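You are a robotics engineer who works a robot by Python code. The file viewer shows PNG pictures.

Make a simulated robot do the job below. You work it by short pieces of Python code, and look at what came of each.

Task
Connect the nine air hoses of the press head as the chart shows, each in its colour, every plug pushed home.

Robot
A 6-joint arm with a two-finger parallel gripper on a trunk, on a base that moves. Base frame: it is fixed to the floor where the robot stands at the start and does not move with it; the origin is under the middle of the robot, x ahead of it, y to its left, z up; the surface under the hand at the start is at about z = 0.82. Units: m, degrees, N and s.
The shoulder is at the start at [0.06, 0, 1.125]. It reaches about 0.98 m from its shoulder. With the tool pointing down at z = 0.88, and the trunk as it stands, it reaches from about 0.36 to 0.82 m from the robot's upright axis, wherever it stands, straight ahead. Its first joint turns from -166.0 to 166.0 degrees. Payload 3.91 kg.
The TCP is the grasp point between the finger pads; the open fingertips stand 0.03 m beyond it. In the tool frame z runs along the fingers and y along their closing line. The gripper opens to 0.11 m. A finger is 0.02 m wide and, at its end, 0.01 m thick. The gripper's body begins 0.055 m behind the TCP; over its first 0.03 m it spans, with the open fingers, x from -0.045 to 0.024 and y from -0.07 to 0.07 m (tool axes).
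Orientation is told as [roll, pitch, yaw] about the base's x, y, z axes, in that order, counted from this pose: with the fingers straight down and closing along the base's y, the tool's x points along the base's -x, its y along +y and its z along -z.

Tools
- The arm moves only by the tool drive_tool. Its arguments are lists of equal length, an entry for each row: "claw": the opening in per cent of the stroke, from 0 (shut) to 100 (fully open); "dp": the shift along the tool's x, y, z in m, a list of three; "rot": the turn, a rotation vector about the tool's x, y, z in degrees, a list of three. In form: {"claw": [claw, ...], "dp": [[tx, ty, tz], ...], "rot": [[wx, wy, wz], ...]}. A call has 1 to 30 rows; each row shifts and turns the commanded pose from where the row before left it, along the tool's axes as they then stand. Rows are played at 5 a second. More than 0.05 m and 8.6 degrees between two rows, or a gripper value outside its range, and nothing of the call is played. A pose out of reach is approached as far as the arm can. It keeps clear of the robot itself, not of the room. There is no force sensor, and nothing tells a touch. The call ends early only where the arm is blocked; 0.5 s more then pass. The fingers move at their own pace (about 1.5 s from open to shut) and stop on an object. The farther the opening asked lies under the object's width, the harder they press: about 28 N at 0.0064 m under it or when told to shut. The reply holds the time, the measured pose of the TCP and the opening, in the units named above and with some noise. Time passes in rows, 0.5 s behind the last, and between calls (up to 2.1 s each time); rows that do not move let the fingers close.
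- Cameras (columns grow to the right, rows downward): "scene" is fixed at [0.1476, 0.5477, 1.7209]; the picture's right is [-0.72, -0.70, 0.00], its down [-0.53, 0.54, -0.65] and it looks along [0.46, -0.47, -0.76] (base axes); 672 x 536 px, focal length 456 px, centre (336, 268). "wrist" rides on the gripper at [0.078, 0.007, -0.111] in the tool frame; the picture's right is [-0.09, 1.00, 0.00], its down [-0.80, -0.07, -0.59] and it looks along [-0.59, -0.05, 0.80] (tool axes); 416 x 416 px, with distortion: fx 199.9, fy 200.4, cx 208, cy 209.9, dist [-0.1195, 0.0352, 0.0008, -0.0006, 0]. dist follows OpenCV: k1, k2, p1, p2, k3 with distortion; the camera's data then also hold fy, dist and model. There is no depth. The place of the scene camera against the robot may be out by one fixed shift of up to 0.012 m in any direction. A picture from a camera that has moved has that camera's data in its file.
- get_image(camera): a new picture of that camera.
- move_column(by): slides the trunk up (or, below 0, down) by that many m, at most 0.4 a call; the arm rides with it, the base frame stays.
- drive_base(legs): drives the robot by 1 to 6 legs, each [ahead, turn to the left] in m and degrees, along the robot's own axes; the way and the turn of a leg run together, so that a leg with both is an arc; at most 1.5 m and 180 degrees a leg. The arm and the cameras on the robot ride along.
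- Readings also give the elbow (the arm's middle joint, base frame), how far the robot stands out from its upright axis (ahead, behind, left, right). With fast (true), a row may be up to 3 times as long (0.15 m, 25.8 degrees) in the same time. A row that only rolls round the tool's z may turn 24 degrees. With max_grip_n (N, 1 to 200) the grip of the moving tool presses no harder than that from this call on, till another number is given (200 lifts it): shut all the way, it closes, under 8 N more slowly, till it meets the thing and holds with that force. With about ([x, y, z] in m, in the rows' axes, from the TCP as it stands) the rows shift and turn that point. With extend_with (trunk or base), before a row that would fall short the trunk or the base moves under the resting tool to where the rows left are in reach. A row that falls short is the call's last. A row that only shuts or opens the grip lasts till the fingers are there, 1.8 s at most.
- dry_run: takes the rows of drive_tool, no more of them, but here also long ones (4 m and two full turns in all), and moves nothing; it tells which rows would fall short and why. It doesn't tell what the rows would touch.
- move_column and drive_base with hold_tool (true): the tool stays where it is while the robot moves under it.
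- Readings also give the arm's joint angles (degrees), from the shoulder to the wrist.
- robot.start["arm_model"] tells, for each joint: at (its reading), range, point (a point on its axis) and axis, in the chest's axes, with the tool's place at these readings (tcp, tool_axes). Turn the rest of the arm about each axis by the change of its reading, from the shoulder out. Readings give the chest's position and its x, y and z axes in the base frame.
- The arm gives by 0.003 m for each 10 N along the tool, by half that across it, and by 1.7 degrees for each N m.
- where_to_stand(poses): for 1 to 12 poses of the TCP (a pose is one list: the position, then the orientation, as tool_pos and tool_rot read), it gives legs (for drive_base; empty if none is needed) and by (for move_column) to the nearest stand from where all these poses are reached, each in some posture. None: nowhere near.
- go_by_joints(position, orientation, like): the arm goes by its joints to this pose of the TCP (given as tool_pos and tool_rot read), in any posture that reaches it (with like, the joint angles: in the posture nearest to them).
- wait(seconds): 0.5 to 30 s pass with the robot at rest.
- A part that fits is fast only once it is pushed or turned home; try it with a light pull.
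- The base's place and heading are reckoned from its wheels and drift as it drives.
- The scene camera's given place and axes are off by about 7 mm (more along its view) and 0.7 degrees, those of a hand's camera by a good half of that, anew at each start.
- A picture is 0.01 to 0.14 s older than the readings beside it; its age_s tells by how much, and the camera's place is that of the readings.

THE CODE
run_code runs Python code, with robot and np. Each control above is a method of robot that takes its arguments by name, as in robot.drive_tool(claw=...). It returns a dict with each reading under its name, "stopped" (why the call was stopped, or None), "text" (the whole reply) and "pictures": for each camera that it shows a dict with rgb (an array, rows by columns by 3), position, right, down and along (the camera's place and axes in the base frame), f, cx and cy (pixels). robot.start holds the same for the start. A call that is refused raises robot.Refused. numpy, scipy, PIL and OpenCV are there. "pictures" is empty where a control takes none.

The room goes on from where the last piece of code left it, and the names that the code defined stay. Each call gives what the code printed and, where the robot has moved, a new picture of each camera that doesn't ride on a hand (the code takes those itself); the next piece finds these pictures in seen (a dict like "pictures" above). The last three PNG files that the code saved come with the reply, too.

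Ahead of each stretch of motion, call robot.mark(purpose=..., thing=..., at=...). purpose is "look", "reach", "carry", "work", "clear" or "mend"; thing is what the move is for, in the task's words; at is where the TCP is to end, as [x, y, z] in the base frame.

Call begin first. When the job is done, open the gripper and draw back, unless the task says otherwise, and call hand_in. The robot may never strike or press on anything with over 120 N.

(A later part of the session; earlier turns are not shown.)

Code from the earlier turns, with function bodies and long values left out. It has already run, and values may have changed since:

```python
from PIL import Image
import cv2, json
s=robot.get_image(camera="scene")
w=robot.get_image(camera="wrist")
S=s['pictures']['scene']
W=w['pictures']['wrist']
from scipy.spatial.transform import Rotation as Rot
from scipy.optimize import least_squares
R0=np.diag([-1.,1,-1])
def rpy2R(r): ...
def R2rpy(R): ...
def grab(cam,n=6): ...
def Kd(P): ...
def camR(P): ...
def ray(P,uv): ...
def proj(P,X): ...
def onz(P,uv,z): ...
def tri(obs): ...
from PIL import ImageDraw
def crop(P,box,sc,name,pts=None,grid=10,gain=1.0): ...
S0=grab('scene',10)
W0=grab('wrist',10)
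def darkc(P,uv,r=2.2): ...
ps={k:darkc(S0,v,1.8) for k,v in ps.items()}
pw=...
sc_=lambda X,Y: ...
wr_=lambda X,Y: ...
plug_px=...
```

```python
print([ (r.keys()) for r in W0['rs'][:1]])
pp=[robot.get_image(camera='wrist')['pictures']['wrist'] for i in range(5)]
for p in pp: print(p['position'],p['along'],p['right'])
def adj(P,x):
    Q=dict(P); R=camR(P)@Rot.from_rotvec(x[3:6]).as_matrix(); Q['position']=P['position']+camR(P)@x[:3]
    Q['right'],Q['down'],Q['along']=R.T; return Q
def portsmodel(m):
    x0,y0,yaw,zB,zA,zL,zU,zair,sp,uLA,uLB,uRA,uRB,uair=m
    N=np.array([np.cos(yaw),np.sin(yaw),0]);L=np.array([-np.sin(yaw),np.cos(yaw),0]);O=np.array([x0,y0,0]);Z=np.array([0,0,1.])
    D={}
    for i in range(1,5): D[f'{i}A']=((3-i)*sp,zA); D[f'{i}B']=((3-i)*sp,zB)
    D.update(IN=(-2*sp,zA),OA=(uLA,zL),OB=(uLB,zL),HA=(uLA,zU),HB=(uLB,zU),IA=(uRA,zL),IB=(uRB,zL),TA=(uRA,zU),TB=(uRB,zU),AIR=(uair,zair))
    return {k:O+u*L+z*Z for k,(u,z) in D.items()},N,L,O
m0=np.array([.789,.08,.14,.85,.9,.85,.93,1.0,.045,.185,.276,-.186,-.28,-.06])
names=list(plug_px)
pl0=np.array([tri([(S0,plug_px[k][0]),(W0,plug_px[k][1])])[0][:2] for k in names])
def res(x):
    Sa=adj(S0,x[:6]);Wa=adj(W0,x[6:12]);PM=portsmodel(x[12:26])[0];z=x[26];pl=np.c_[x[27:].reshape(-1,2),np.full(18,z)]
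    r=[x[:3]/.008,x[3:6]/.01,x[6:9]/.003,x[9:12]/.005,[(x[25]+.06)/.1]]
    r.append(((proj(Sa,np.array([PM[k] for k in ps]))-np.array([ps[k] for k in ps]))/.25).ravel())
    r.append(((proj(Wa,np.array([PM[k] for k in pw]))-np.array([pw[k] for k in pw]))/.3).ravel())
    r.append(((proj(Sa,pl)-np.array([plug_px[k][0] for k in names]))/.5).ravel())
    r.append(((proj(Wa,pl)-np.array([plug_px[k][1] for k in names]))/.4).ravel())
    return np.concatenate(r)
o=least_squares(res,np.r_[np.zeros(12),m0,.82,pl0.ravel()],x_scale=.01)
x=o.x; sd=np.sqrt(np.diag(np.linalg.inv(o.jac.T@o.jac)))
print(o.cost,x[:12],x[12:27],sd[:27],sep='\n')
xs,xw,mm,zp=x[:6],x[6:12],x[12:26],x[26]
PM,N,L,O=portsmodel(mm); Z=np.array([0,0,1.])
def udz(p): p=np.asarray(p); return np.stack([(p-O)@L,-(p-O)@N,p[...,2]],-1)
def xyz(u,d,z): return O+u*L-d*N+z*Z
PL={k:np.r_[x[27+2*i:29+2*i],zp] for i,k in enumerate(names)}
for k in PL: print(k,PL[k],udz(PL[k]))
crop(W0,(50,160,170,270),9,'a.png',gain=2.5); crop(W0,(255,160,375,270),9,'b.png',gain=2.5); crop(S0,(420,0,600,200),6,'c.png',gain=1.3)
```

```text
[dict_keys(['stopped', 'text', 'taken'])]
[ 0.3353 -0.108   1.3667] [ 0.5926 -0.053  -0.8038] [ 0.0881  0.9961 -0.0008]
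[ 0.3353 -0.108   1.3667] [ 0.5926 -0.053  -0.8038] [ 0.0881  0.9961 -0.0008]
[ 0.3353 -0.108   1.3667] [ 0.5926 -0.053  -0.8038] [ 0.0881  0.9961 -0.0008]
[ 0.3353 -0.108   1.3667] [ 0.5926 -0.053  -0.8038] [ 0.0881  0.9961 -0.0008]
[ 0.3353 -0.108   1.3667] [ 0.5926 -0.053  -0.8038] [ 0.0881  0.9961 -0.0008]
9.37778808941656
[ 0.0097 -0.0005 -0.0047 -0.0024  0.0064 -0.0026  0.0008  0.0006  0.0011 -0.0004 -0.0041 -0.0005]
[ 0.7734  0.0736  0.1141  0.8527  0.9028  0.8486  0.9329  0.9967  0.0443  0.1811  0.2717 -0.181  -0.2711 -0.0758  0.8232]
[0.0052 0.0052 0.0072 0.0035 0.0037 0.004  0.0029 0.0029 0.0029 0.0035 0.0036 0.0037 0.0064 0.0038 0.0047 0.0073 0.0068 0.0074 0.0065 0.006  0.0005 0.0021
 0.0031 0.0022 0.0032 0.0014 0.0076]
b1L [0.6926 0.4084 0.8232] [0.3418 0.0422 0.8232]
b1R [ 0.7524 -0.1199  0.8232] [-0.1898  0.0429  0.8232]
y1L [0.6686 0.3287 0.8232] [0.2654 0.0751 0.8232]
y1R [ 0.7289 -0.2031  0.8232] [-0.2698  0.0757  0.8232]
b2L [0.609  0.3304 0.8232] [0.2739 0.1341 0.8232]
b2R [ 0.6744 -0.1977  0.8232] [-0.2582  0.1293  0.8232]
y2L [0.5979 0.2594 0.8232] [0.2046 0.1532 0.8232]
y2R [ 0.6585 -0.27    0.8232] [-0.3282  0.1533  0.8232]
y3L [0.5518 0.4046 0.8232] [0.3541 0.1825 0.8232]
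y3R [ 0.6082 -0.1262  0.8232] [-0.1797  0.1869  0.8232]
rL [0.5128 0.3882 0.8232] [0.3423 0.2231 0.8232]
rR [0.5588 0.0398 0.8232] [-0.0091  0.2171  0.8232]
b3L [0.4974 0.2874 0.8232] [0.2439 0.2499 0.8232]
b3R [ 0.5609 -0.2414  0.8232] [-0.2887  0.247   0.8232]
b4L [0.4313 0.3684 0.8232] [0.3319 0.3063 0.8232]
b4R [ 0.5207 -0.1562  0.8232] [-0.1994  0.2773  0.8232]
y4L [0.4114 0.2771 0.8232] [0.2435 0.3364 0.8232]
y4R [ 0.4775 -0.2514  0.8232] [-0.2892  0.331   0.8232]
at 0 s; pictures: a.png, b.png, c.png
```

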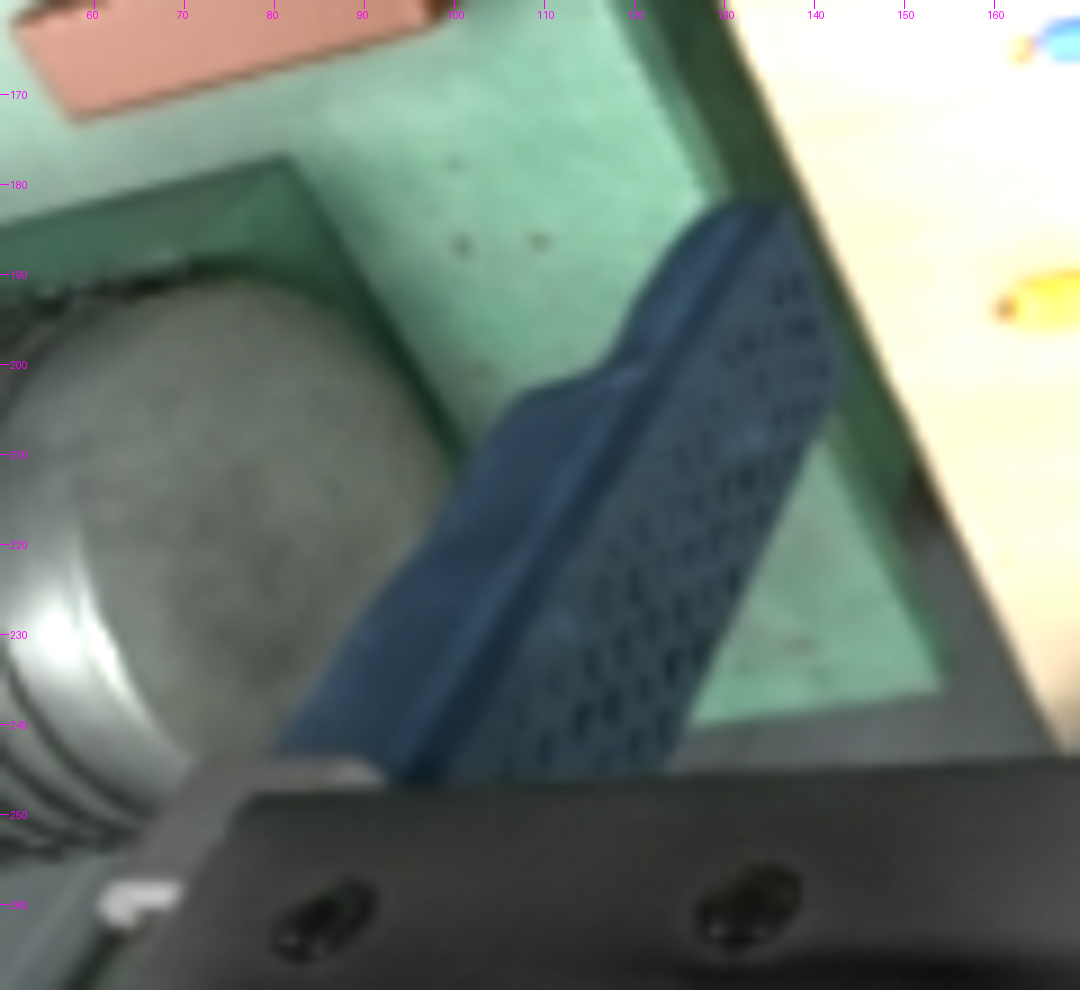

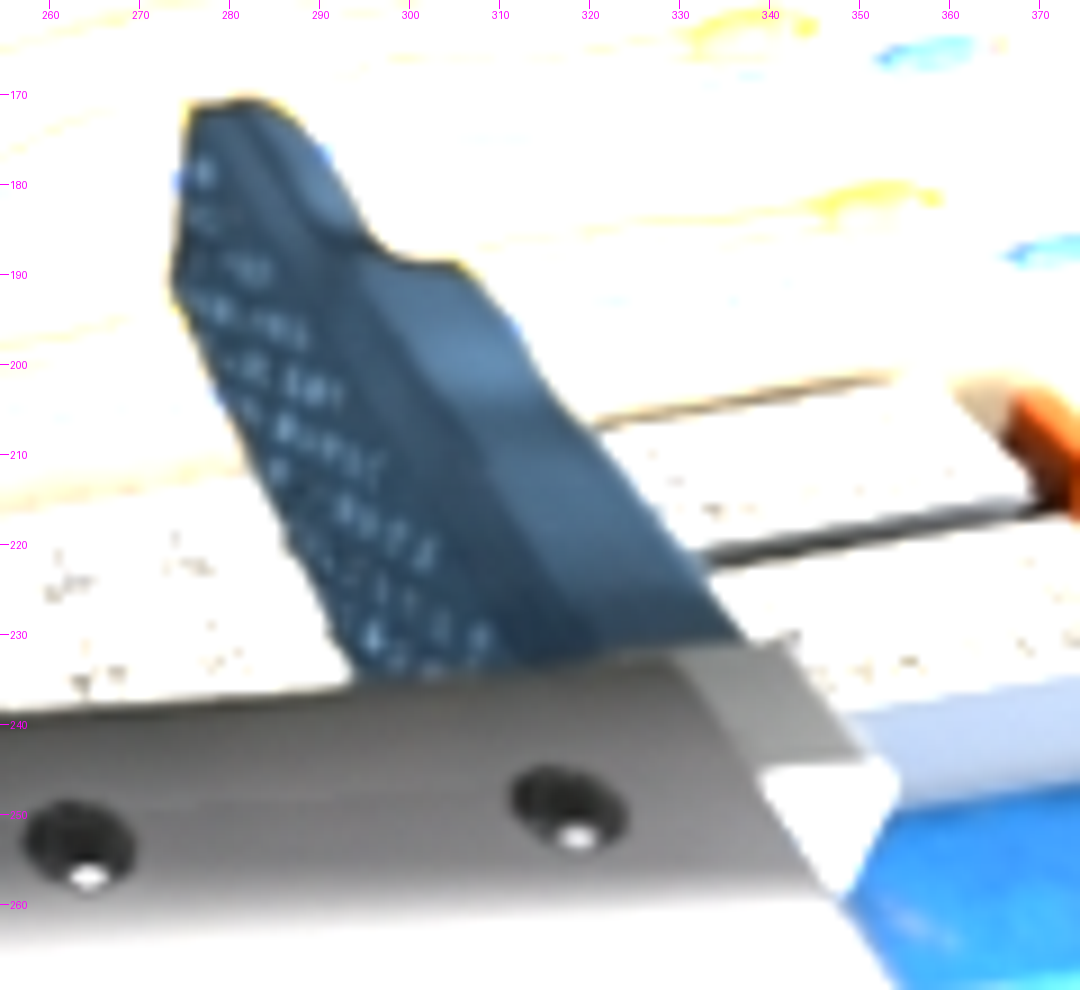

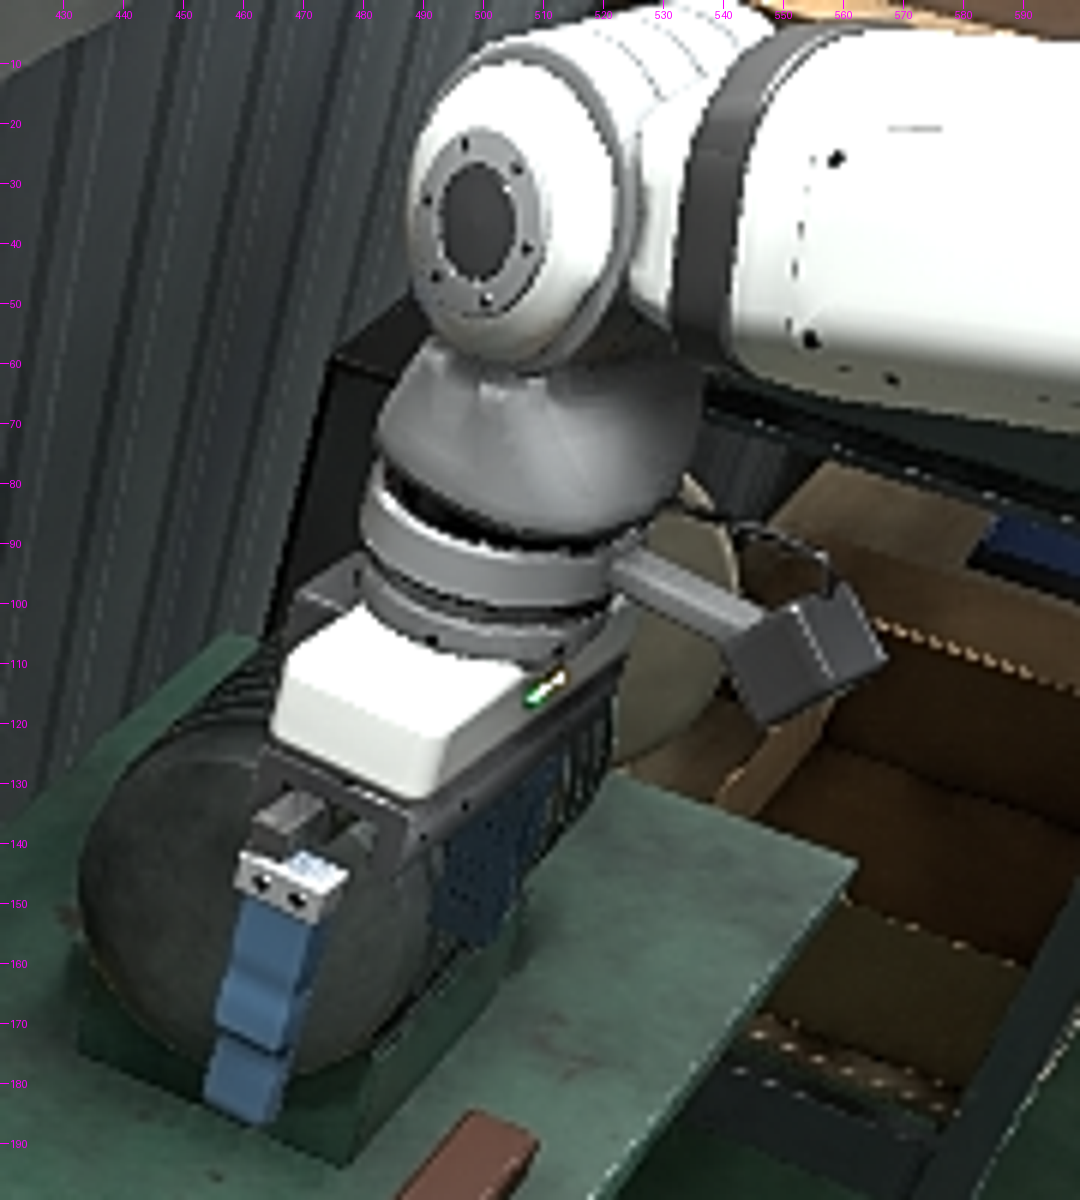

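```python
from scipy.interpolate import PchipInterpolator
from scipy.spatial.transform import Slerp
am=robot.start['arm_model']; print(am['tool_axes'])
Rt0=rpy2R([0,0,-0.06]); 
MR=Rt0.T@camR(W0); Mp=np.array([0.078,0.007,-0.111]); print(MR.T)
def toolof(P):
    R=camR(P)@MR.T; return P['position']-R@Mp,R
print(toolof(W0))
CT=dict(W0); CT['position']=Mp; CT['right'],CT['down'],CT['along']=MR.T
for uv,y in [((275.6,171),.055),((273.2,191),.055),((136.2,181.8),-.055),((142.5,201.5),-.055)]:
    v=ray(CT,np.array(uv)); print(Mp+v*(y-Mp[1])/v[1])
YAW=np.degrees(mm[2])
def ori(yaw,tilt,roll=0): return rpy2R([0,0,0])*1 if False else Rot.from_euler('ZXY',[yaw,roll,-tilt],degrees=True).as_matrix()@R0
def angs(R):
    a=Rot.from_matrix(R@R0.T).as_euler('ZXY',degrees=True); return np.array([a[0],-a[2],a[1]])
cmd={'p':np.array([0.413,-0.116,1.257]),'R':Rt0.copy(),'c':100.}
def plan(wps,vs=0.04,vr=7.5,ease=True,start=None):
    """wps: list of (pos,R,claw). One smooth path through them."""
    st=start or cmd
    Ps=[st['p']]+[np.array(w[0],float) for w in wps]; Rs=[st['R']]+[w[1] for w in wps]; Cs=[st['c']]+[w[2] for w in wps]
    A=np.array([angs(R) for R in Rs]); A[:,0]=np.degrees(np.unwrap(np.radians(A[:,0])))
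    s=[0]
    for i in range(1,len(Ps)):
        a=np.degrees(Rot.from_matrix(Rs[i-1].T@Rs[i]).magnitude()); s.append(s[-1]+max(np.linalg.norm(Ps[i]-Ps[i-1])/vs,a/vr,0.3))
    Y=np.c_[np.array(Ps),A,Cs]; f=PchipInterpolator(s,Y)
    ss=np.linspace(0,s[-1],400); Yd=f(ss); Rd=Rot.from_matrix([ori(*y[3:6]) for y in Yd])
    c=np.maximum(np.linalg.norm(np.diff(Yd[:,:3],axis=0),axis=1)/vs,np.degrees((Rd[:-1].inv()*Rd[1:]).magnitude())/vr)+1e-6
    cs=np.r_[0,np.cumsum(c)]; T=cs[-1]
    if ease and T>1.2:
        n=int(np.ceil(T+1.6)); w=np.ones(n); w[0]=.5; w[-1]=.25; 
        if n>2: w[-2]=.65
    else: n=max(1,int(np.ceil(T))); w=np.ones(n)
    t=np.cumsum(w)/w.sum()*T; Yr=f(np.interp(t,cs,ss)); Yr[-1]=Y[-1]
    return [(y[:3],ori(*y[3:6]),float(np.clip(y[6],0,100))) for y in Yr]
def torows(poses,start=None):
    st=start or cmd; p,R=st['p'],st['R']; dp=[];ro=[];cl=[]
    for q,Q,c in poses:
        dp.append([float(v) for v in R.T@(q-p)]); ro.append([float(v) for v in np.degrees(Rot.from_matrix(R.T@Q).as_rotvec())]); cl.append(float(c)); p,R=q,Q
    return dict(claw=cl,dp=dp,rot=ro)
LOG=[]
def play(poses,quiet=False,**kw):
    r=None
    for i in range(0,len(poses),30):
        ch=poses[i:i+30]; r=robot.drive_tool(**torows(ch),**kw); cmd.update(p=np.array(ch[-1][0]),R=ch[-1][1],c=ch[-1][2])
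        LOG.append((dict(cmd),{k:v for k,v in r.items() if k!='pictures'}))
        if r['stopped']: print('STOPPED',r['text']); raise RuntimeError('stopped')
    if not quiet: print('t',r['time_s'],'pos',r['tool_pos'],'err mm',np.round((np.array(r['tool_pos'])-cmd['p'])*1e3,1),'rot err',np.round(angs(rpy2R(r['tool_rot']))-angs(cmd['R']),2),'grip',r['grip_width'],'J',r['joint angles'],'chest',r['chest position'])
    return r
def go(wps,**kw):
    pk={k:kw.pop(k) for k in ('vs','vr','ease') if k in kw}; return play(plan(wps,**pk),**kw)
def dry(wps):
    r=robot.dry_run(**torows([(np.array(w[0]),w[1],w[2]) for w in wps])); print(r['text'])
GZ=0.027
def tcpfor(G,R): return np.array(G)-R[:,2]*GZ
Rl=ori(YAW+90,30);Ri=ori(YAW,30);Rr=ori(YAW-90,30)
dry([(xyz(-.03,.24,1.08),ori(YAW+8,28),100),(xyz(.19,.15,.98),ori(YAW+45,30),100),(tcpfor(xyz(.342,.08,.88),Rl),Rl,100),(tcpfor(xyz(.342,.08,.823),Rl),Rl,100),(tcpfor(xyz(.27,.02,.85),Ri),Ri,100),(tcpfor(xyz(-.27,.02,.85),Ri),Ri,100),(tcpfor(xyz(-.33,.15,.823),Rr),Rr,100),(tcpfor(xyz(-.29,.33,.823),Rr),Rr,100),(tcpfor(xyz(-.07,.02,1.0),Ri),Ri,100),(tcpfor(xyz(.24,.33,.823),Rl),Rl,100)])
```

```text
[[-1.0, 0.001, -0.0005], [0.001, 1.0, -0.0007], [0.0005, -0.0007, -1.0]]
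[[-0.087   0.9962  0.0008]
 [-0.8008 -0.0695 -0.5949]
 [-0.5926 -0.0524  0.8038]]
(array([ 0.4133, -0.1151,  1.2557]), array([[-1.   ,  0.001,  0.   ],
       [ 0.001,  1.   , -0.   ],
       [-0.   ,  0.   , -1.   ]]))
[0.0049 0.055  0.0342]
[-0.0141  0.055   0.0346]
[ 0.0099 -0.055   0.0245]
[-0.0084 -0.055   0.0242]
every row is in reach
at 0 s; pictures: scene
```

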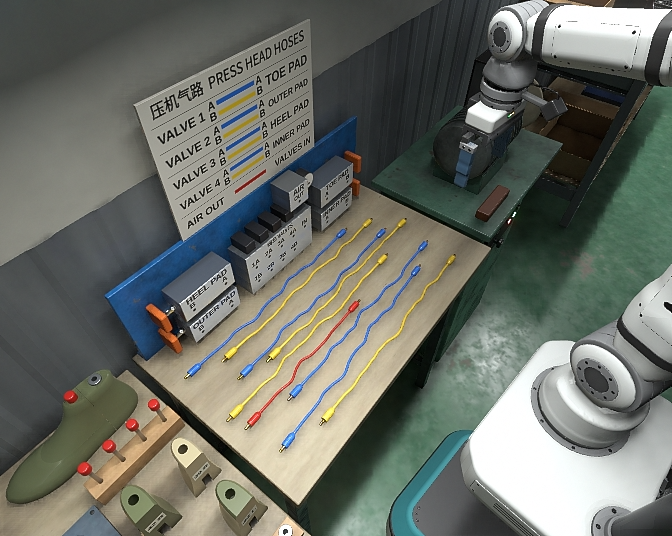

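```python
Rl=ori(YAW+90,30)
robot.mark(purpose="reach",thing="left plug of the blue hose nearest the panel",at=[float(v) for v in tcpfor(xyz(.342,.08,.823),Rl)])
r=go([(xyz(-.02,.20,1.04),ori(YAW+5,30),100)])
W1=grab('wrist',6); print(toolof(W1)[0],angs(toolof(W1)[1]),cmd['p'],r['tool_pos'],r['tool_rot'])
crop(W1,(0,0,416,270),3.2,'a.png',pts=proj(W1,np.array(list(PM.values()))),grid=20)
```

```text
t 2.5 pos [0.58, 0.0298, 1.0411] err mm [ 3.  -1.1  1.1] rot err [-0.14 -0.1  -0.17] grip 0.1101 J [-1.4, 19.1, 0.0, 124.0, 33.1, 8.7, -41.5] chest [-0.0004, -0.0013, 1.125]
[0.5771 0.0311 1.0379] [11.2297 29.8321 -0.0497] [0.577  0.0309 1.04  ] [0.58, 0.0298, 1.0411] [-0.2, -29.9, 11.5]
at 3 s; pictures: scene, a.png
```

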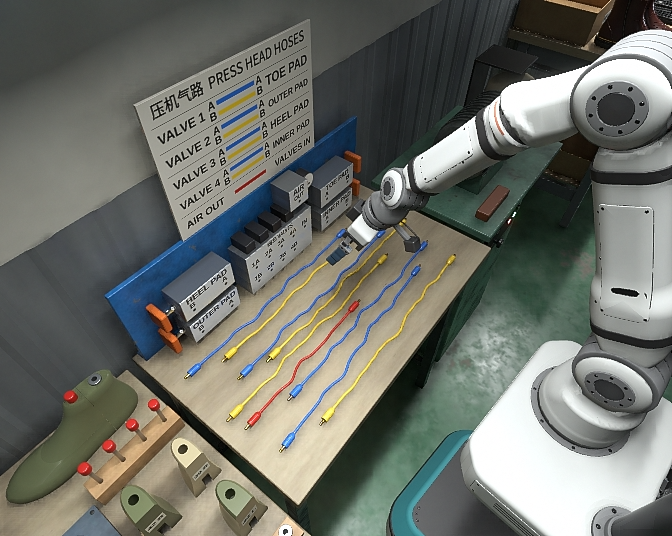

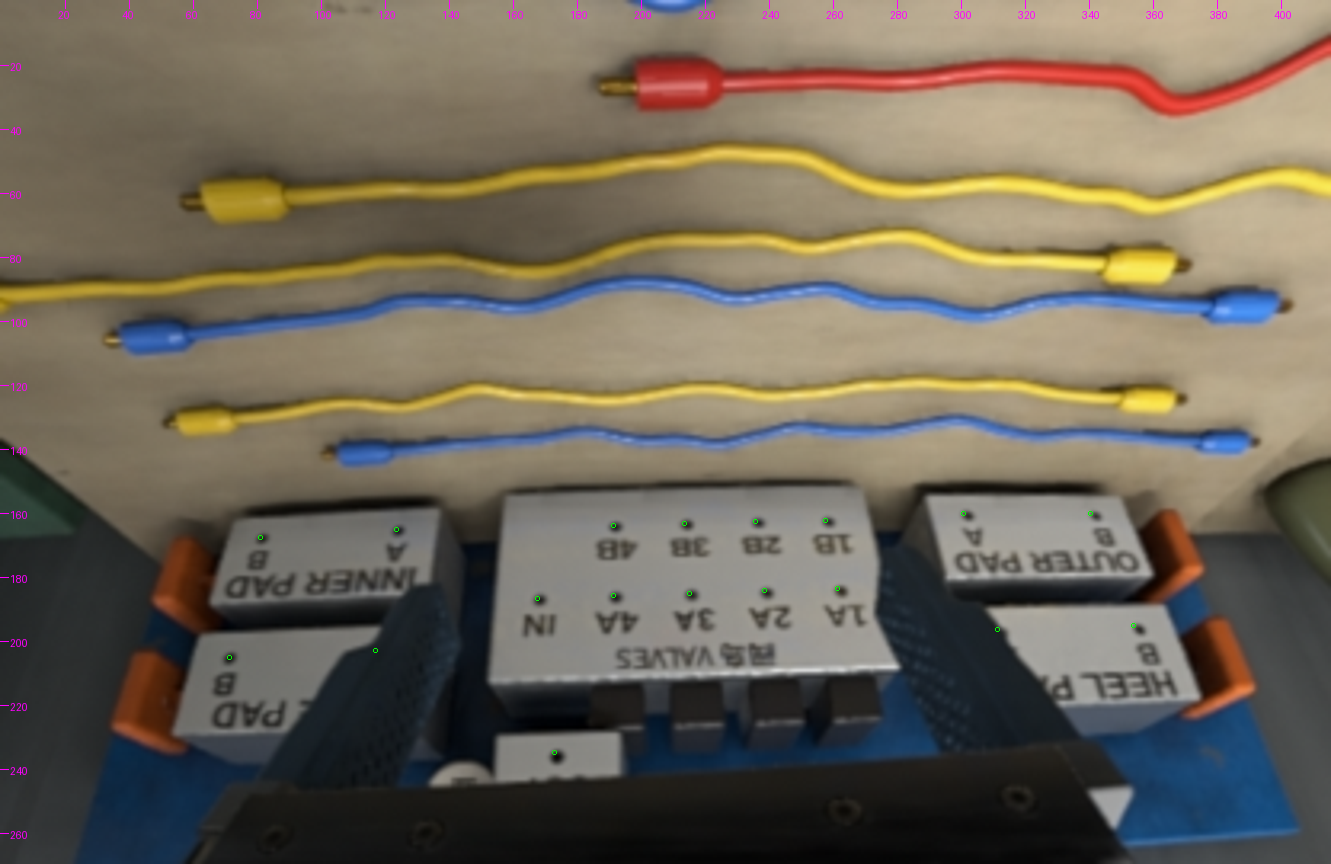

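```python
for i in range(4):
    r=robot.wait(seconds=0.5); p=robot.get_image(camera='wrist')['pictures']['wrist']; t=toolof(p)
    print(r['time_s'],r['tool_pos'],r['tool_rot'],r['joint angles'],r['chest position'],t[0],angs(t[1]))
idx=[0,1,3,4,5,6]
AX=np.array(am['axis'])[idx];PT=np.array(am['point'])[idx];Q0=np.array(am['at'])[idx];RG=np.array(am['range'])[idx]
AX/=np.linalg.norm(AX,axis=1)[:,None]
chest=np.array(r['chest position'])
def fk(q,ch=None):
    R=np.eye(3);t=np.zeros(3)
    for a,p,dq in zip(AX,PT,np.radians(q-Q0)):
        Ri=Rot.from_rotvec(a*dq).as_matrix(); t=t+R@(p-Ri@p); R=R@Ri
    return R@np.array(am['tcp'])+t+(chest if ch is None else ch),R@np.array(am['tool_axes']).T
def ik(p,R,q0,ch=None):
    def f(q):
        a,B=fk(q,ch); return np.r_[(a-p)*5,Rot.from_matrix(B@R.T).as_rotvec(),(q-q0)*1e-6]
    o=least_squares(f,q0); return o.x,o.cost
qn=np.array(r['joint angles'])[idx]; print(fk(qn)[0],angs(fk(qn)[1]))
for dz in (0,-.1,-.15):
  print('dz',dz)
  for nm,G,R in [('OB',xyz(.27,.02,.85),Ri),('3B',xyz(0,.02,.85),Ri),('3B back',xyz(0,.10,.87),Ri),('IB',xyz(-.27,.02,.85),Ri),('3A',xyz(0,.02,.9),Ri),('TA',xyz(-.18,.02,.93),Ri),('AIR',xyz(-.07,.02,1.),Ri),('b1L',xyz(.342,.08,.823),Rl),('y2R',xyz(-.33,.15,.823),Rr),('y4R',xyz(-.29,.33,.823),Rr),('y4L',xyz(.24,.33,.823),Rl),('mid',xyz(0,.25,.88),Ri)]:
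    q,c=ik(tcpfor(G,R),R,np.array([0,20,100,0,30,0.]),chest+[0,0,dz]); print(nm,q.round(0),round(c,5))
```

```text
3.1 [0.5801, 0.03, 1.0412] [-0.1, -29.9, 11.5] [-1.4, 19.1, 0.0, 124.0, 33.2, 8.8, -41.6] [-0.0002, -0.0012, 1.1249] [0.5772 0.0312 1.038 ] [11.2495 29.82   -0.028 ]
3.6 [0.5801, 0.03, 1.0412] [-0.1, -29.8, 11.5] [-1.4, 19.1, 0.0, 124.0, 33.2, 8.8, -41.6] [-0.0002, -0.0012, 1.1249] [0.5772 0.0312 1.038 ] [11.2521 29.8205 -0.024 ]
4.1 [0.5801, 0.03, 1.0412] [-0.1, -29.8, 11.5] [-1.4, 19.1, 0.0, 124.0, 33.2, 8.8, -41.6] [-0.0003, -0.0012, 1.1249] [0.5772 0.0312 1.038 ] [11.2495 29.815  -0.0245]
4.6 [0.5801, 0.03, 1.0412] [-0.1, -29.8, 11.5] [-1.4, 19.1, 0.0, 124.0, 33.2, 8.8, -41.6] [-0.0003, -0.0012, 1.1249] [0.5772 0.0312 1.038 ] [11.2521 29.8205 -0.024 ]
[0.5787 0.0286 1.0397] [11.3242 29.871  -0.1455]
dz 0
OB [-31.  59.  79. -40.  19.  60.] 0.0
3B [-6. 53. 93.  5.  4. -5.] 0.0
3B back [ -6.  44. 110.  -6.  -4.   5.] 0.0
IB [ 19.  60.  77.  39.  20. -60.] 0.0
3A [-6. 48. 94.  2.  9. -3.] 0.0
TA [ 11.  48.  87.  29.  18. -43.] 0.0
AIR [  1.  39.  92.  11.  20. -17.] 0.0
b1L [ -26.   66.   68.   43.   44. -102.] 0.0
y2R [ 15.  59.  85. -52.  36. 112.] 0.0
y4R [ 18.  46. 122.  87. -27. -25.] 0.0
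y4L [-23.  45. 126. -90. -29.  19.] 0.0
mid [ -5.  33. 137.  -2. -20.   1.] 0.0
dz -0.1
OB [-31.  49.  80. -28.  26.  47.] 0.0
3B [-6. 43. 94.  1. 14. -2.] 0.0
3B back [ -6.  33. 110.   3.   7.  -4.] 0.0
IB [ 19.  50.  78.  29.  27. -48.] 0.0
3A [-6. 38. 93.  1. 19. -2.] 0.0
TA [ 11.  40.  85.  19.  28. -32.] 0.0
AIR [  1.  32.  87.   7.  32. -13.] 0.0
b1L [-26.  57.  70.  38.  50. -95.] 0.0
y2R [ 15.  48.  87. -45.  42. 102.] 0.0
y4R [ 18.  32. 124. -70.  29. 130.] 0.0
y4L [ -23.   30.  128. -112.  -31.   44.] 0.0
mid [ -5.  17. 137.  -9.  -4.   8.] 0.0
dz -0.15
OB [-31.  45.  79. -24.  30.  43.] 0.0
3B [-6. 38. 93.  1. 19. -2.] 0.0
3B back [ -6.  28. 109.   2.  14.  -2.] 0.0
IB [ 19.  46.  77.  25.  31. -44.] 0.0
3A [-6. 34. 91.  1. 25. -1.] 0.0
TA [ 11.  36.  82.  16.  34. -29.] 0.0
AIR [  1.  29.  83.   6.  38. -11.] 0.0
b1L [-26.  53.  69.  36.  53. -92.] 0.0
y2R [ 15.  44.  87. -41.  45.  97.] 0.0
y4R [ 18.  25. 124. -60.  32. 117.] 0.0
y4L [ -23.   23.  128.   58.   34. -124.] 0.0
mid [ -5.  10. 135.   6.   5.  -7.] 0.0
at 5 s; pictures: scene
```

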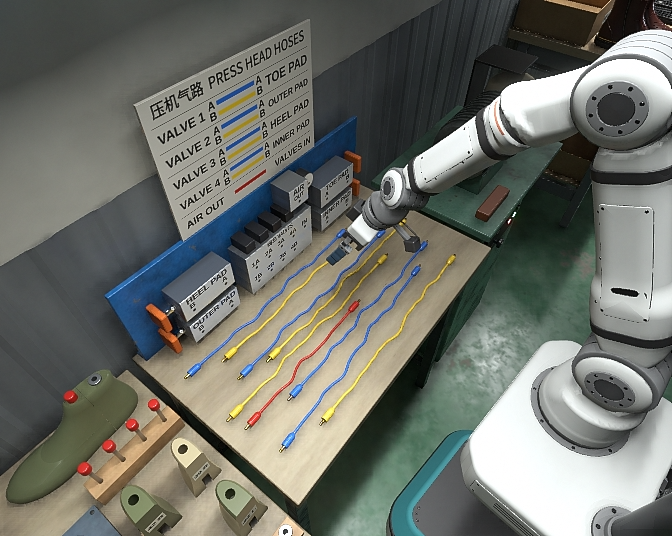

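```python
print(cmd['p'],angs(cmd['R']),angs(rpy2R(r['tool_rot'])))
for dz in (-.22,-.3):
  print('dz',dz)
  for nm,G,R in [('OB',xyz(.27,.02,.85),Ri),('3B',xyz(0,.02,.85),Ri),('3B back',xyz(0,.10,.87),Ri),('IB',xyz(-.27,.02,.85),Ri),('3A',xyz(0,.02,.9),Ri),('TA',xyz(-.18,.02,.93),Ri),('AIR',xyz(-.07,.02,1.),Ri),('b1L',xyz(.342,.08,.823),Rl),('y2R',xyz(-.33,.15,.823),Rr),('y4R',xyz(-.29,.33,.823),Rr),('y4L',xyz(.24,.33,.823),Rl),('mid',xyz(0,.25,.88),Ri),('rR',xyz(0,.22,.823),Rr),('high',xyz(0,.25,1.02),Ri),('highL',xyz(.3,.1,1.0),Rl)]:
    q,c=ik(tcpfor(G,R),R,np.array([0,20,100,0,40,-(angs(R)[0])]),chest+[0,0,dz]); print(nm,q.round(0),round(c,5))
```

```text
[0.577  0.0309 1.04  ] [11.5385 30.      0.    ] [11.4503 29.8    -0.0868]
dz -0.22
OB [-31.  41.  76. -20.  37.  37.] 0.0
3B [-6. 33. 90.  1. 27. -1.] 0.0
3B back [ -6.  22. 105.   1.  23.  -2.] 0.0
IB [ 19.  42.  74.  20.  38. -39.] 0.0
3A [-6. 30. 86.  1. 34. -1.] 0.0
TA [ 11.  33.  77.  13.  42. -25.] 0.0
AIR [  1.  27.  75.   5.  48. -10.] 0.0
b1L [-26.  48.  67.  33.  59. -87.] 0.0
y2R [ 15.  39.  85. -37.  51.  91.] 0.0
y4R [ 18.  17. 121. -47.  38. 102.] 0.0
y4L [ -23.   15.  125.   47.   41. -110.] 0.0
mid [ -5.   2. 130.   2.  17.  -3.] 0.0
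rR [-19.  26. 106. -35.  59. 123.] 0.0
high [ -5.  -7. 116.   1.  41.  -2.] 0.0
highL [-23.  37.  59.  30.  77. -79.] 0.0
dz -0.3
OB [-31.  37.  69. -16.  47.  33.] 0.0
3B [-6. 29. 84.  1. 37. -1.] 0.0
3B back [-6. 17. 99.  1. 34. -1.] 0.0
IB [ 19.  38.  67.  17.  48. -34.] 0.0
3A [-6. 27. 79.  0. 44. -1.] 0.0
TA [ 11.  31.  67.  11.  53. -22.] 0.0
AIR [ 1. 27. 63.  4. 60. -9.] 0.0
b1L [-26.  44.  61.  31.  67. -81.] 0.0
y2R [ 15.  34.  79. -33.  59.  84.] 0.0
y4R [ 18.  10. 116. -38.  47.  90.] 0.0
y4L [-23.   7. 120.  38.  50. -98.] 0.0
mid [ -5.  -4. 123.   1.  31.  -2.] 0.0
rR [-19.  20. 101. -32.  69. 117.] 0.0
high [ -5.  -8. 105.   1.  53.  -1.] 0.0
highL [-23.  39.  43.  29.  89. -72.] 0.0
at 5 s; pictures: none, as the robot has not moved
```

```python
W1['read']=r
r=robot.move_column(by=-0.22,hold_tool=True); print(r['text'])
W1b=grab('wrist',6); W1b['read']=r; t=toolof(W1b); print(t[0],angs(t[1]))
r=go([(xyz(.19,.14,.965),ori(YAW+35,30),97)])
W2=grab('wrist',6); W2['read']=r; t=toolof(W2); print(t[0],angs(t[1]),cmd['p'])
crop(W2,(0,0,416,270),3.2,'a.png',pts=proj(W2,np.array(list(PM.values()))),grid=20)
```

```text
time_s: 8.3
tool_pos: [0.5779, 0.0306, 1.0397]
tool_rot: [-0.2, -29.9, 11.5]
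grip_width: 0.1101
joint angles: [-1.4, 2.7, 0.0, 106.4, 7.2, 41.6, -14.1]
elbow: [0.1148, -0.0001, 1.3037]
trunk travel left (down, up): [-0.33, 0.28]
robot x, y, heading: [-0.0005, 0.0008, 0.0]
stands out: [0.614, 0.26, 0.263, 0.263]
chest position: [0.0009, 0.0008, 0.9059]
chest axes: [[1.0, 0.0, -0.0001], [0.0, 1.0, 0.0], [0.0001, 0.0, 1.0]]
[0.5786 0.0304 1.04  ] [11.3291 29.8558 -0.0553]
t 10.5 pos [0.6132, 0.2441, 0.9639] err mm [ 0.5 -2.3 -1.1] rot err [-0.29  0.2  -0.09] grip 0.1069 J [-20.3, 18.2, 0.0, 98.6, 17.5, 35.9, -32.8] chest [0.0009, 0.0008, 0.906]
[0.614  0.2433 0.9632] [41.2617 30.2254 -0.1585] [0.6127 0.2464 0.965 ]
at 10 s; pictures: scene, a.png
```

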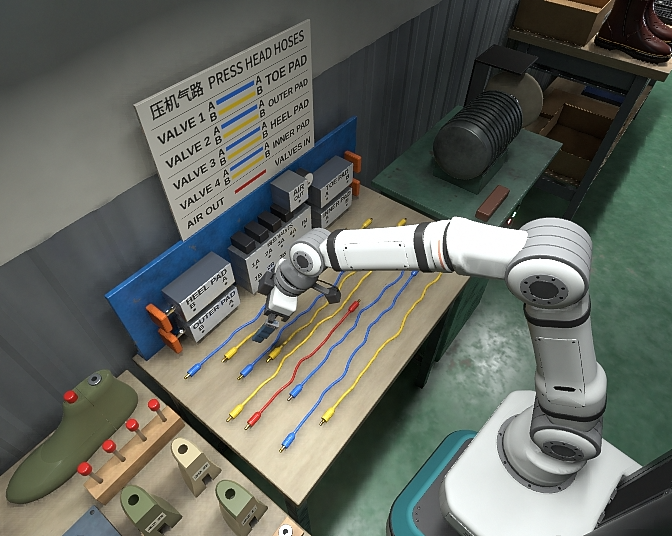

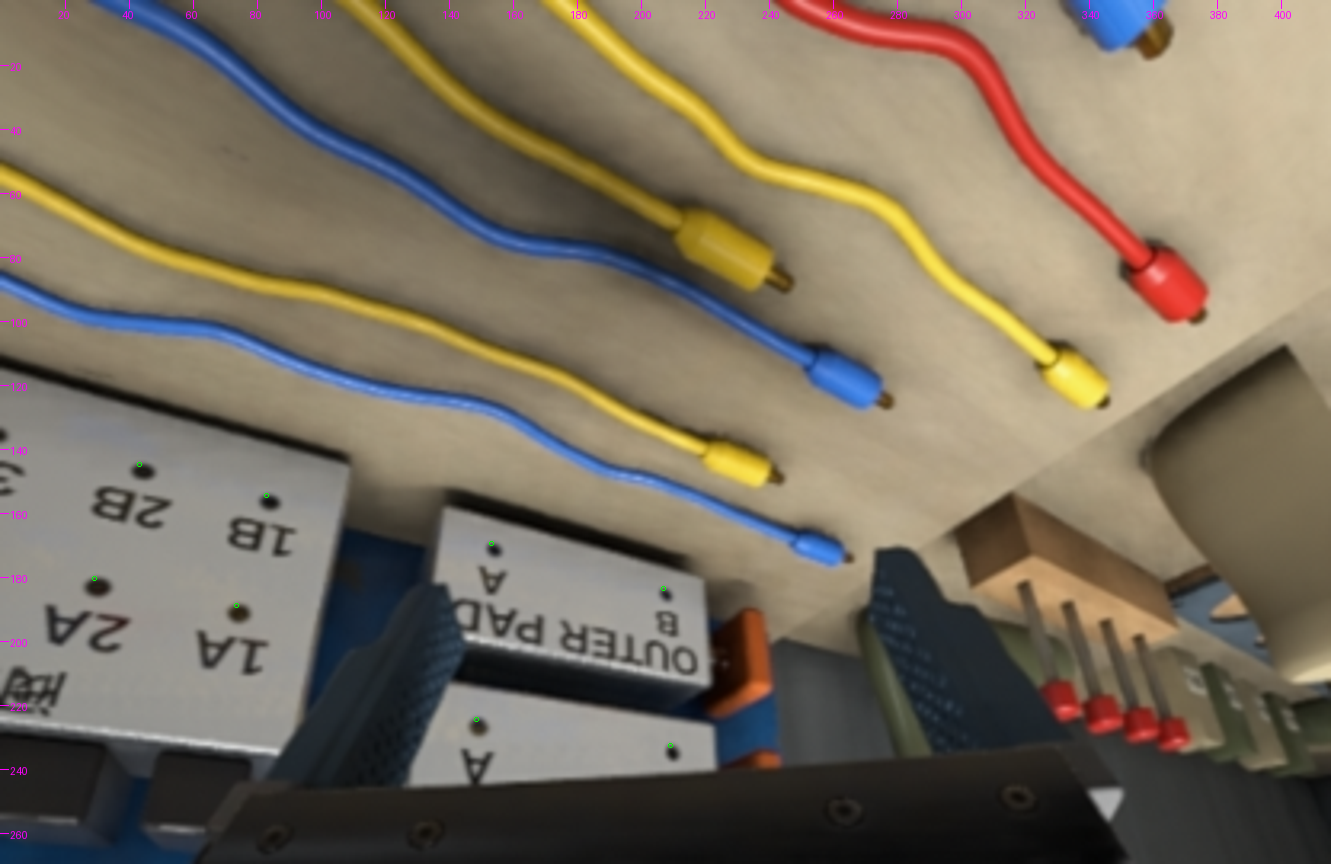

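```python
r=robot.wait(seconds=0.5); W2b=grab('wrist',6); W2b['read']=r
def findports(P,keys,PMx=None,rad=None,srch=4):
    out={};g=cv2.GaussianBlur(P['rgb'].mean(2),(0,0),1.0)
    for k in keys:
        X=(PMx or PM)[k]; u=proj(P,X); dist=np.linalg.norm(X-P['position']); rr=rad or (0.003*200/dist*1.15+1.2)
        x0,y0=int(round(u[0])),int(round(u[1]))
        if not(8<x0<408 and 8<y0<408): continue
        s=srch; p=g[y0-s+1:y0+s,x0-s+1:x0+s]; j=np.unravel_index(p.argmin(),p.shape)
        out[k]=darkc(P,(x0-s+1+j[1],y0-s+1+j[0]),rr)
    return out
k1=[k for k in PM if k not in('TA','HA')]
o1=findports(W1,k1,srch=3);o1b=findports(W1b,k1,srch=3);k2=['1A','1B','2A','2B','OA','OB','HA','HB'];o2=findports(W2,k2);o2b=findports(W2b,k2)
print({k:(o1b[k]-o1[k]).round(2) for k in o1}); print({k:(proj(W1b,PM[k])-proj(W1,PM[k])).round(2) for k in o1})
print({k:(o2b[k]-o2[k]).round(2) for k in o2}); print({k:(proj(W2b,PM[k])-proj(W2,PM[k])).round(2) for k in o2})
for P in (W1,W1b,W2,W2b):
    rr=P['read'];t=toolof(P);f=fk(np.array(rr['joint angles'])[idx],np.array(rr['chest position']))
    print(t[0],angs(t[1]),'|',rr['tool_pos'],angs(rpy2R(rr['tool_rot'])),'|',f[0],angs(f[1]))
crop(W1b,(50,140,380,250),4,'a.png',pts=np.array(list(o1b.values())),grid=20);crop(W2b,(0,120,280,250),5,'b.png',pts=np.array(list(o2b.values())),grid=20)
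```

```text
{'1A': array([-0.24, -0.69]), '1B': array([-0.22, -0.6 ]), '2A': array([-0.2 , -0.61]), '2B': array([-0.16, -0.58]), '3A': array([-0.21, -0.6 ]), '3B': array([-0.16, -0.62]), '4A': array([-0.15, -0.64]), '4B': array([-0.14, -0.61]), 'IN': array([-0.09, -0.62]), 'OA': array([-0.34, -0.64]), 'OB': array([-0.34, -0.57]), 'HB': array([-0.32, -0.65]), 'IA': array([-0.1 , -0.61]), 'IB': array([-0. , -0.6]), 'TB': array([-0.01, -0.69]), 'AIR': array([-0.13, -0.8 ])}
{'1A': array([ 0.26, -1.32]), '1B': array([ 0.24, -1.26]), '2A': array([ 0.25, -1.36]), '2B': array([ 0.24, -1.29]), '3A': array([ 0.24, -1.39]), '3B': array([ 0.23, -1.33]), '4A': array([ 0.22, -1.41]), '4B': array([ 0.21, -1.36]), 'IN': array([ 0.18, -1.43]), 'OA': array([ 0.21, -1.17]), 'OB': array([ 0.16, -1.09]), 'HB': array([ 0.19, -1.19]), 'IA': array([ 0.09, -1.41]), 'IB': array([-0.03, -1.43]), 'TB': array([-0.08, -1.48]), 'AIR': array([ 0.19, -1.5 ])}
{'1A': array([0.31, 0.09]), '1B': array([0.33, 0.12]), '2A': array([0.45, 0.17]), '2B': array([0.33, 0.16]), 'OA': array([0.23, 0.04]), 'OB': array([ 0.19, -0.04]), 'HA': array([ 0.34, -0.  ]), 'HB': array([ 0.23, -0.04])}
{'1A': array([0.35, 0.1 ]), '1B': array([0.29, 0.11]), '2A': array([0.41, 0.14]), '2B': array([0.33, 0.15]), 'OA': array([0.23, 0.05]), 'OB': array([ 0.19, -0.  ]), 'HA': array([0.3 , 0.02]), 'HB': array([ 0.24, -0.03])}
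[0.5771 0.0311 1.0379] [11.2297 29.8321 -0.0497] | [0.5801, 0.03, 1.0412] [11.4503 29.8    -0.0868] | [0.5787 0.0286 1.0397] [11.3242 29.871  -0.1455]
[0.5786 0.0304 1.04  ] [11.3291 29.8558 -0.0553] | [0.5779, 0.0306, 1.0397] [11.4003 29.9002 -0.1734] | [0.5795 0.0305 1.0407] [11.3071 29.8735 -0.1694]
[0.614  0.2433 0.9632] [41.2617 30.2254 -0.1585] | [0.6132, 0.2441, 0.9639] [41.2497 30.2    -0.0864] | [0.6154 0.2444 0.9641] [41.2827 30.1851 -0.2679]
[0.614  0.243  0.9632] [41.2303 30.2413 -0.1342] | [0.6133, 0.2438, 0.9639] [41.1994 30.2002 -0.1729] | [0.6154 0.2446 0.9641] [41.2375 30.2171 -0.1845]
at 11 s; pictures: scene, a.png, b.png
```

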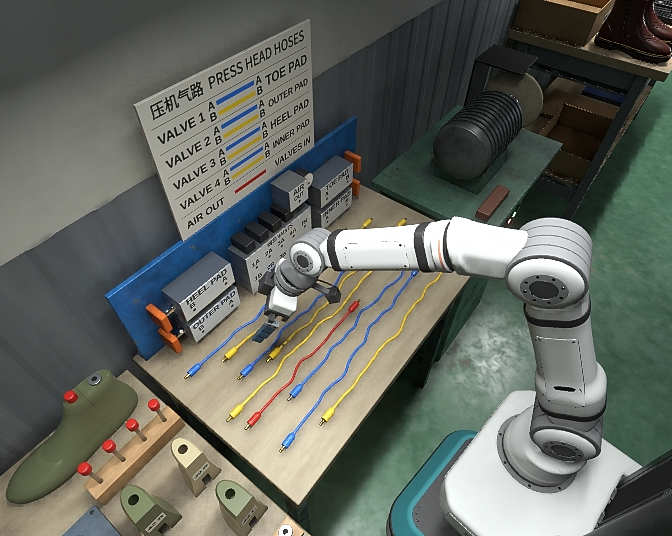

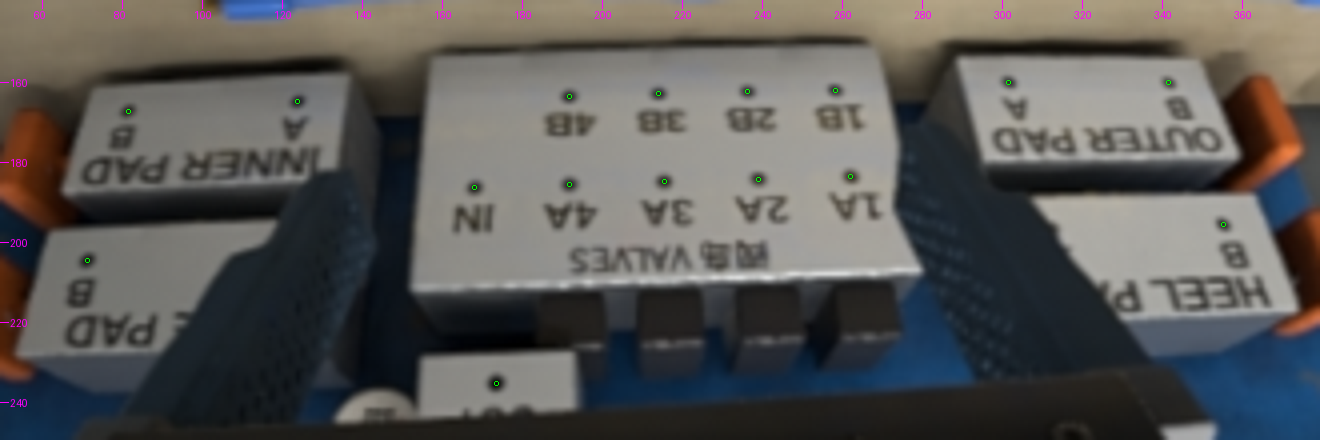

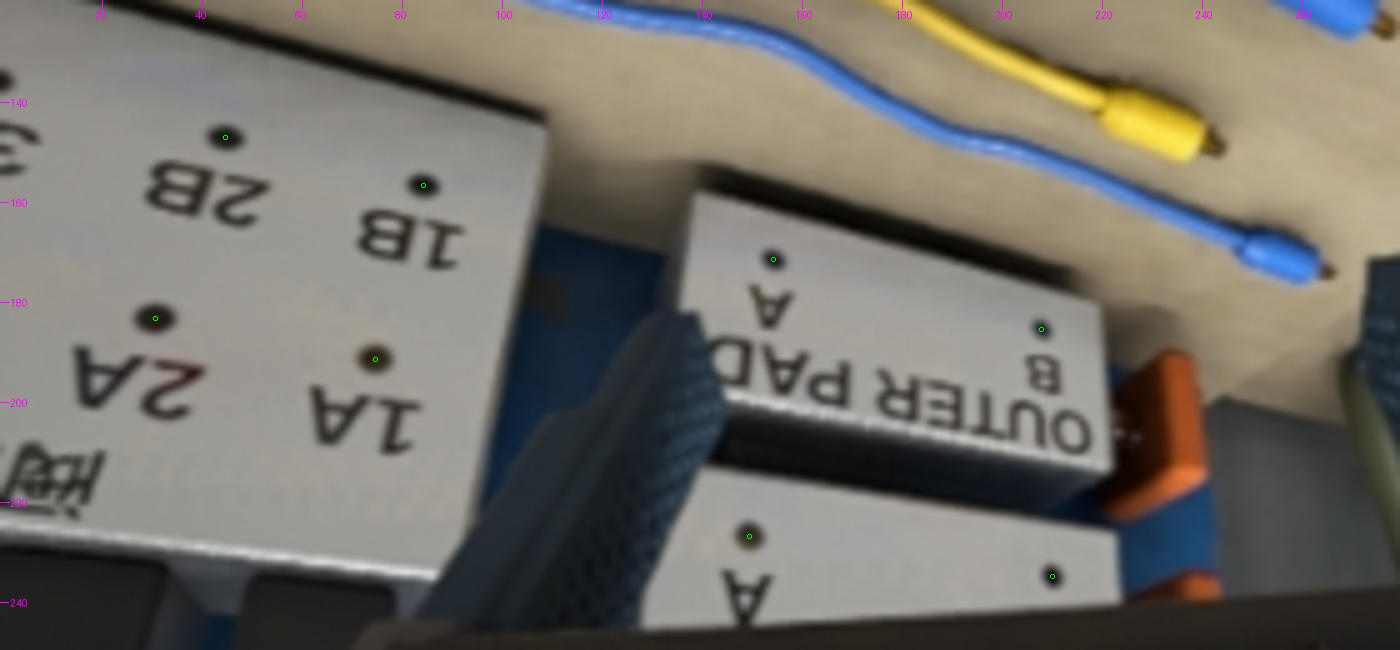

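```python
a=crop(W1b,(180,8,240,44),14,None,grid=5);b=crop(W2b,(198,56,258,96),14,None,grid=5)
im=Image.new('RGB',(840,1064));im.paste(a,(0,0));im.paste(b,(0,504));im.save('a.png')
for uv in [(186.3,26),(198,26),(221,25),(225.5,24.5)]:
    print(udz(onz(W1b,np.array(uv),.823)))
```

```text
[-0.0361  0.2159  0.823 ]
[-0.0229  0.2156  0.823 ]
[0.0033 0.2164 0.823 ]
[0.0084 0.2169 0.823 ]
at 11 s; pictures: a.png
```

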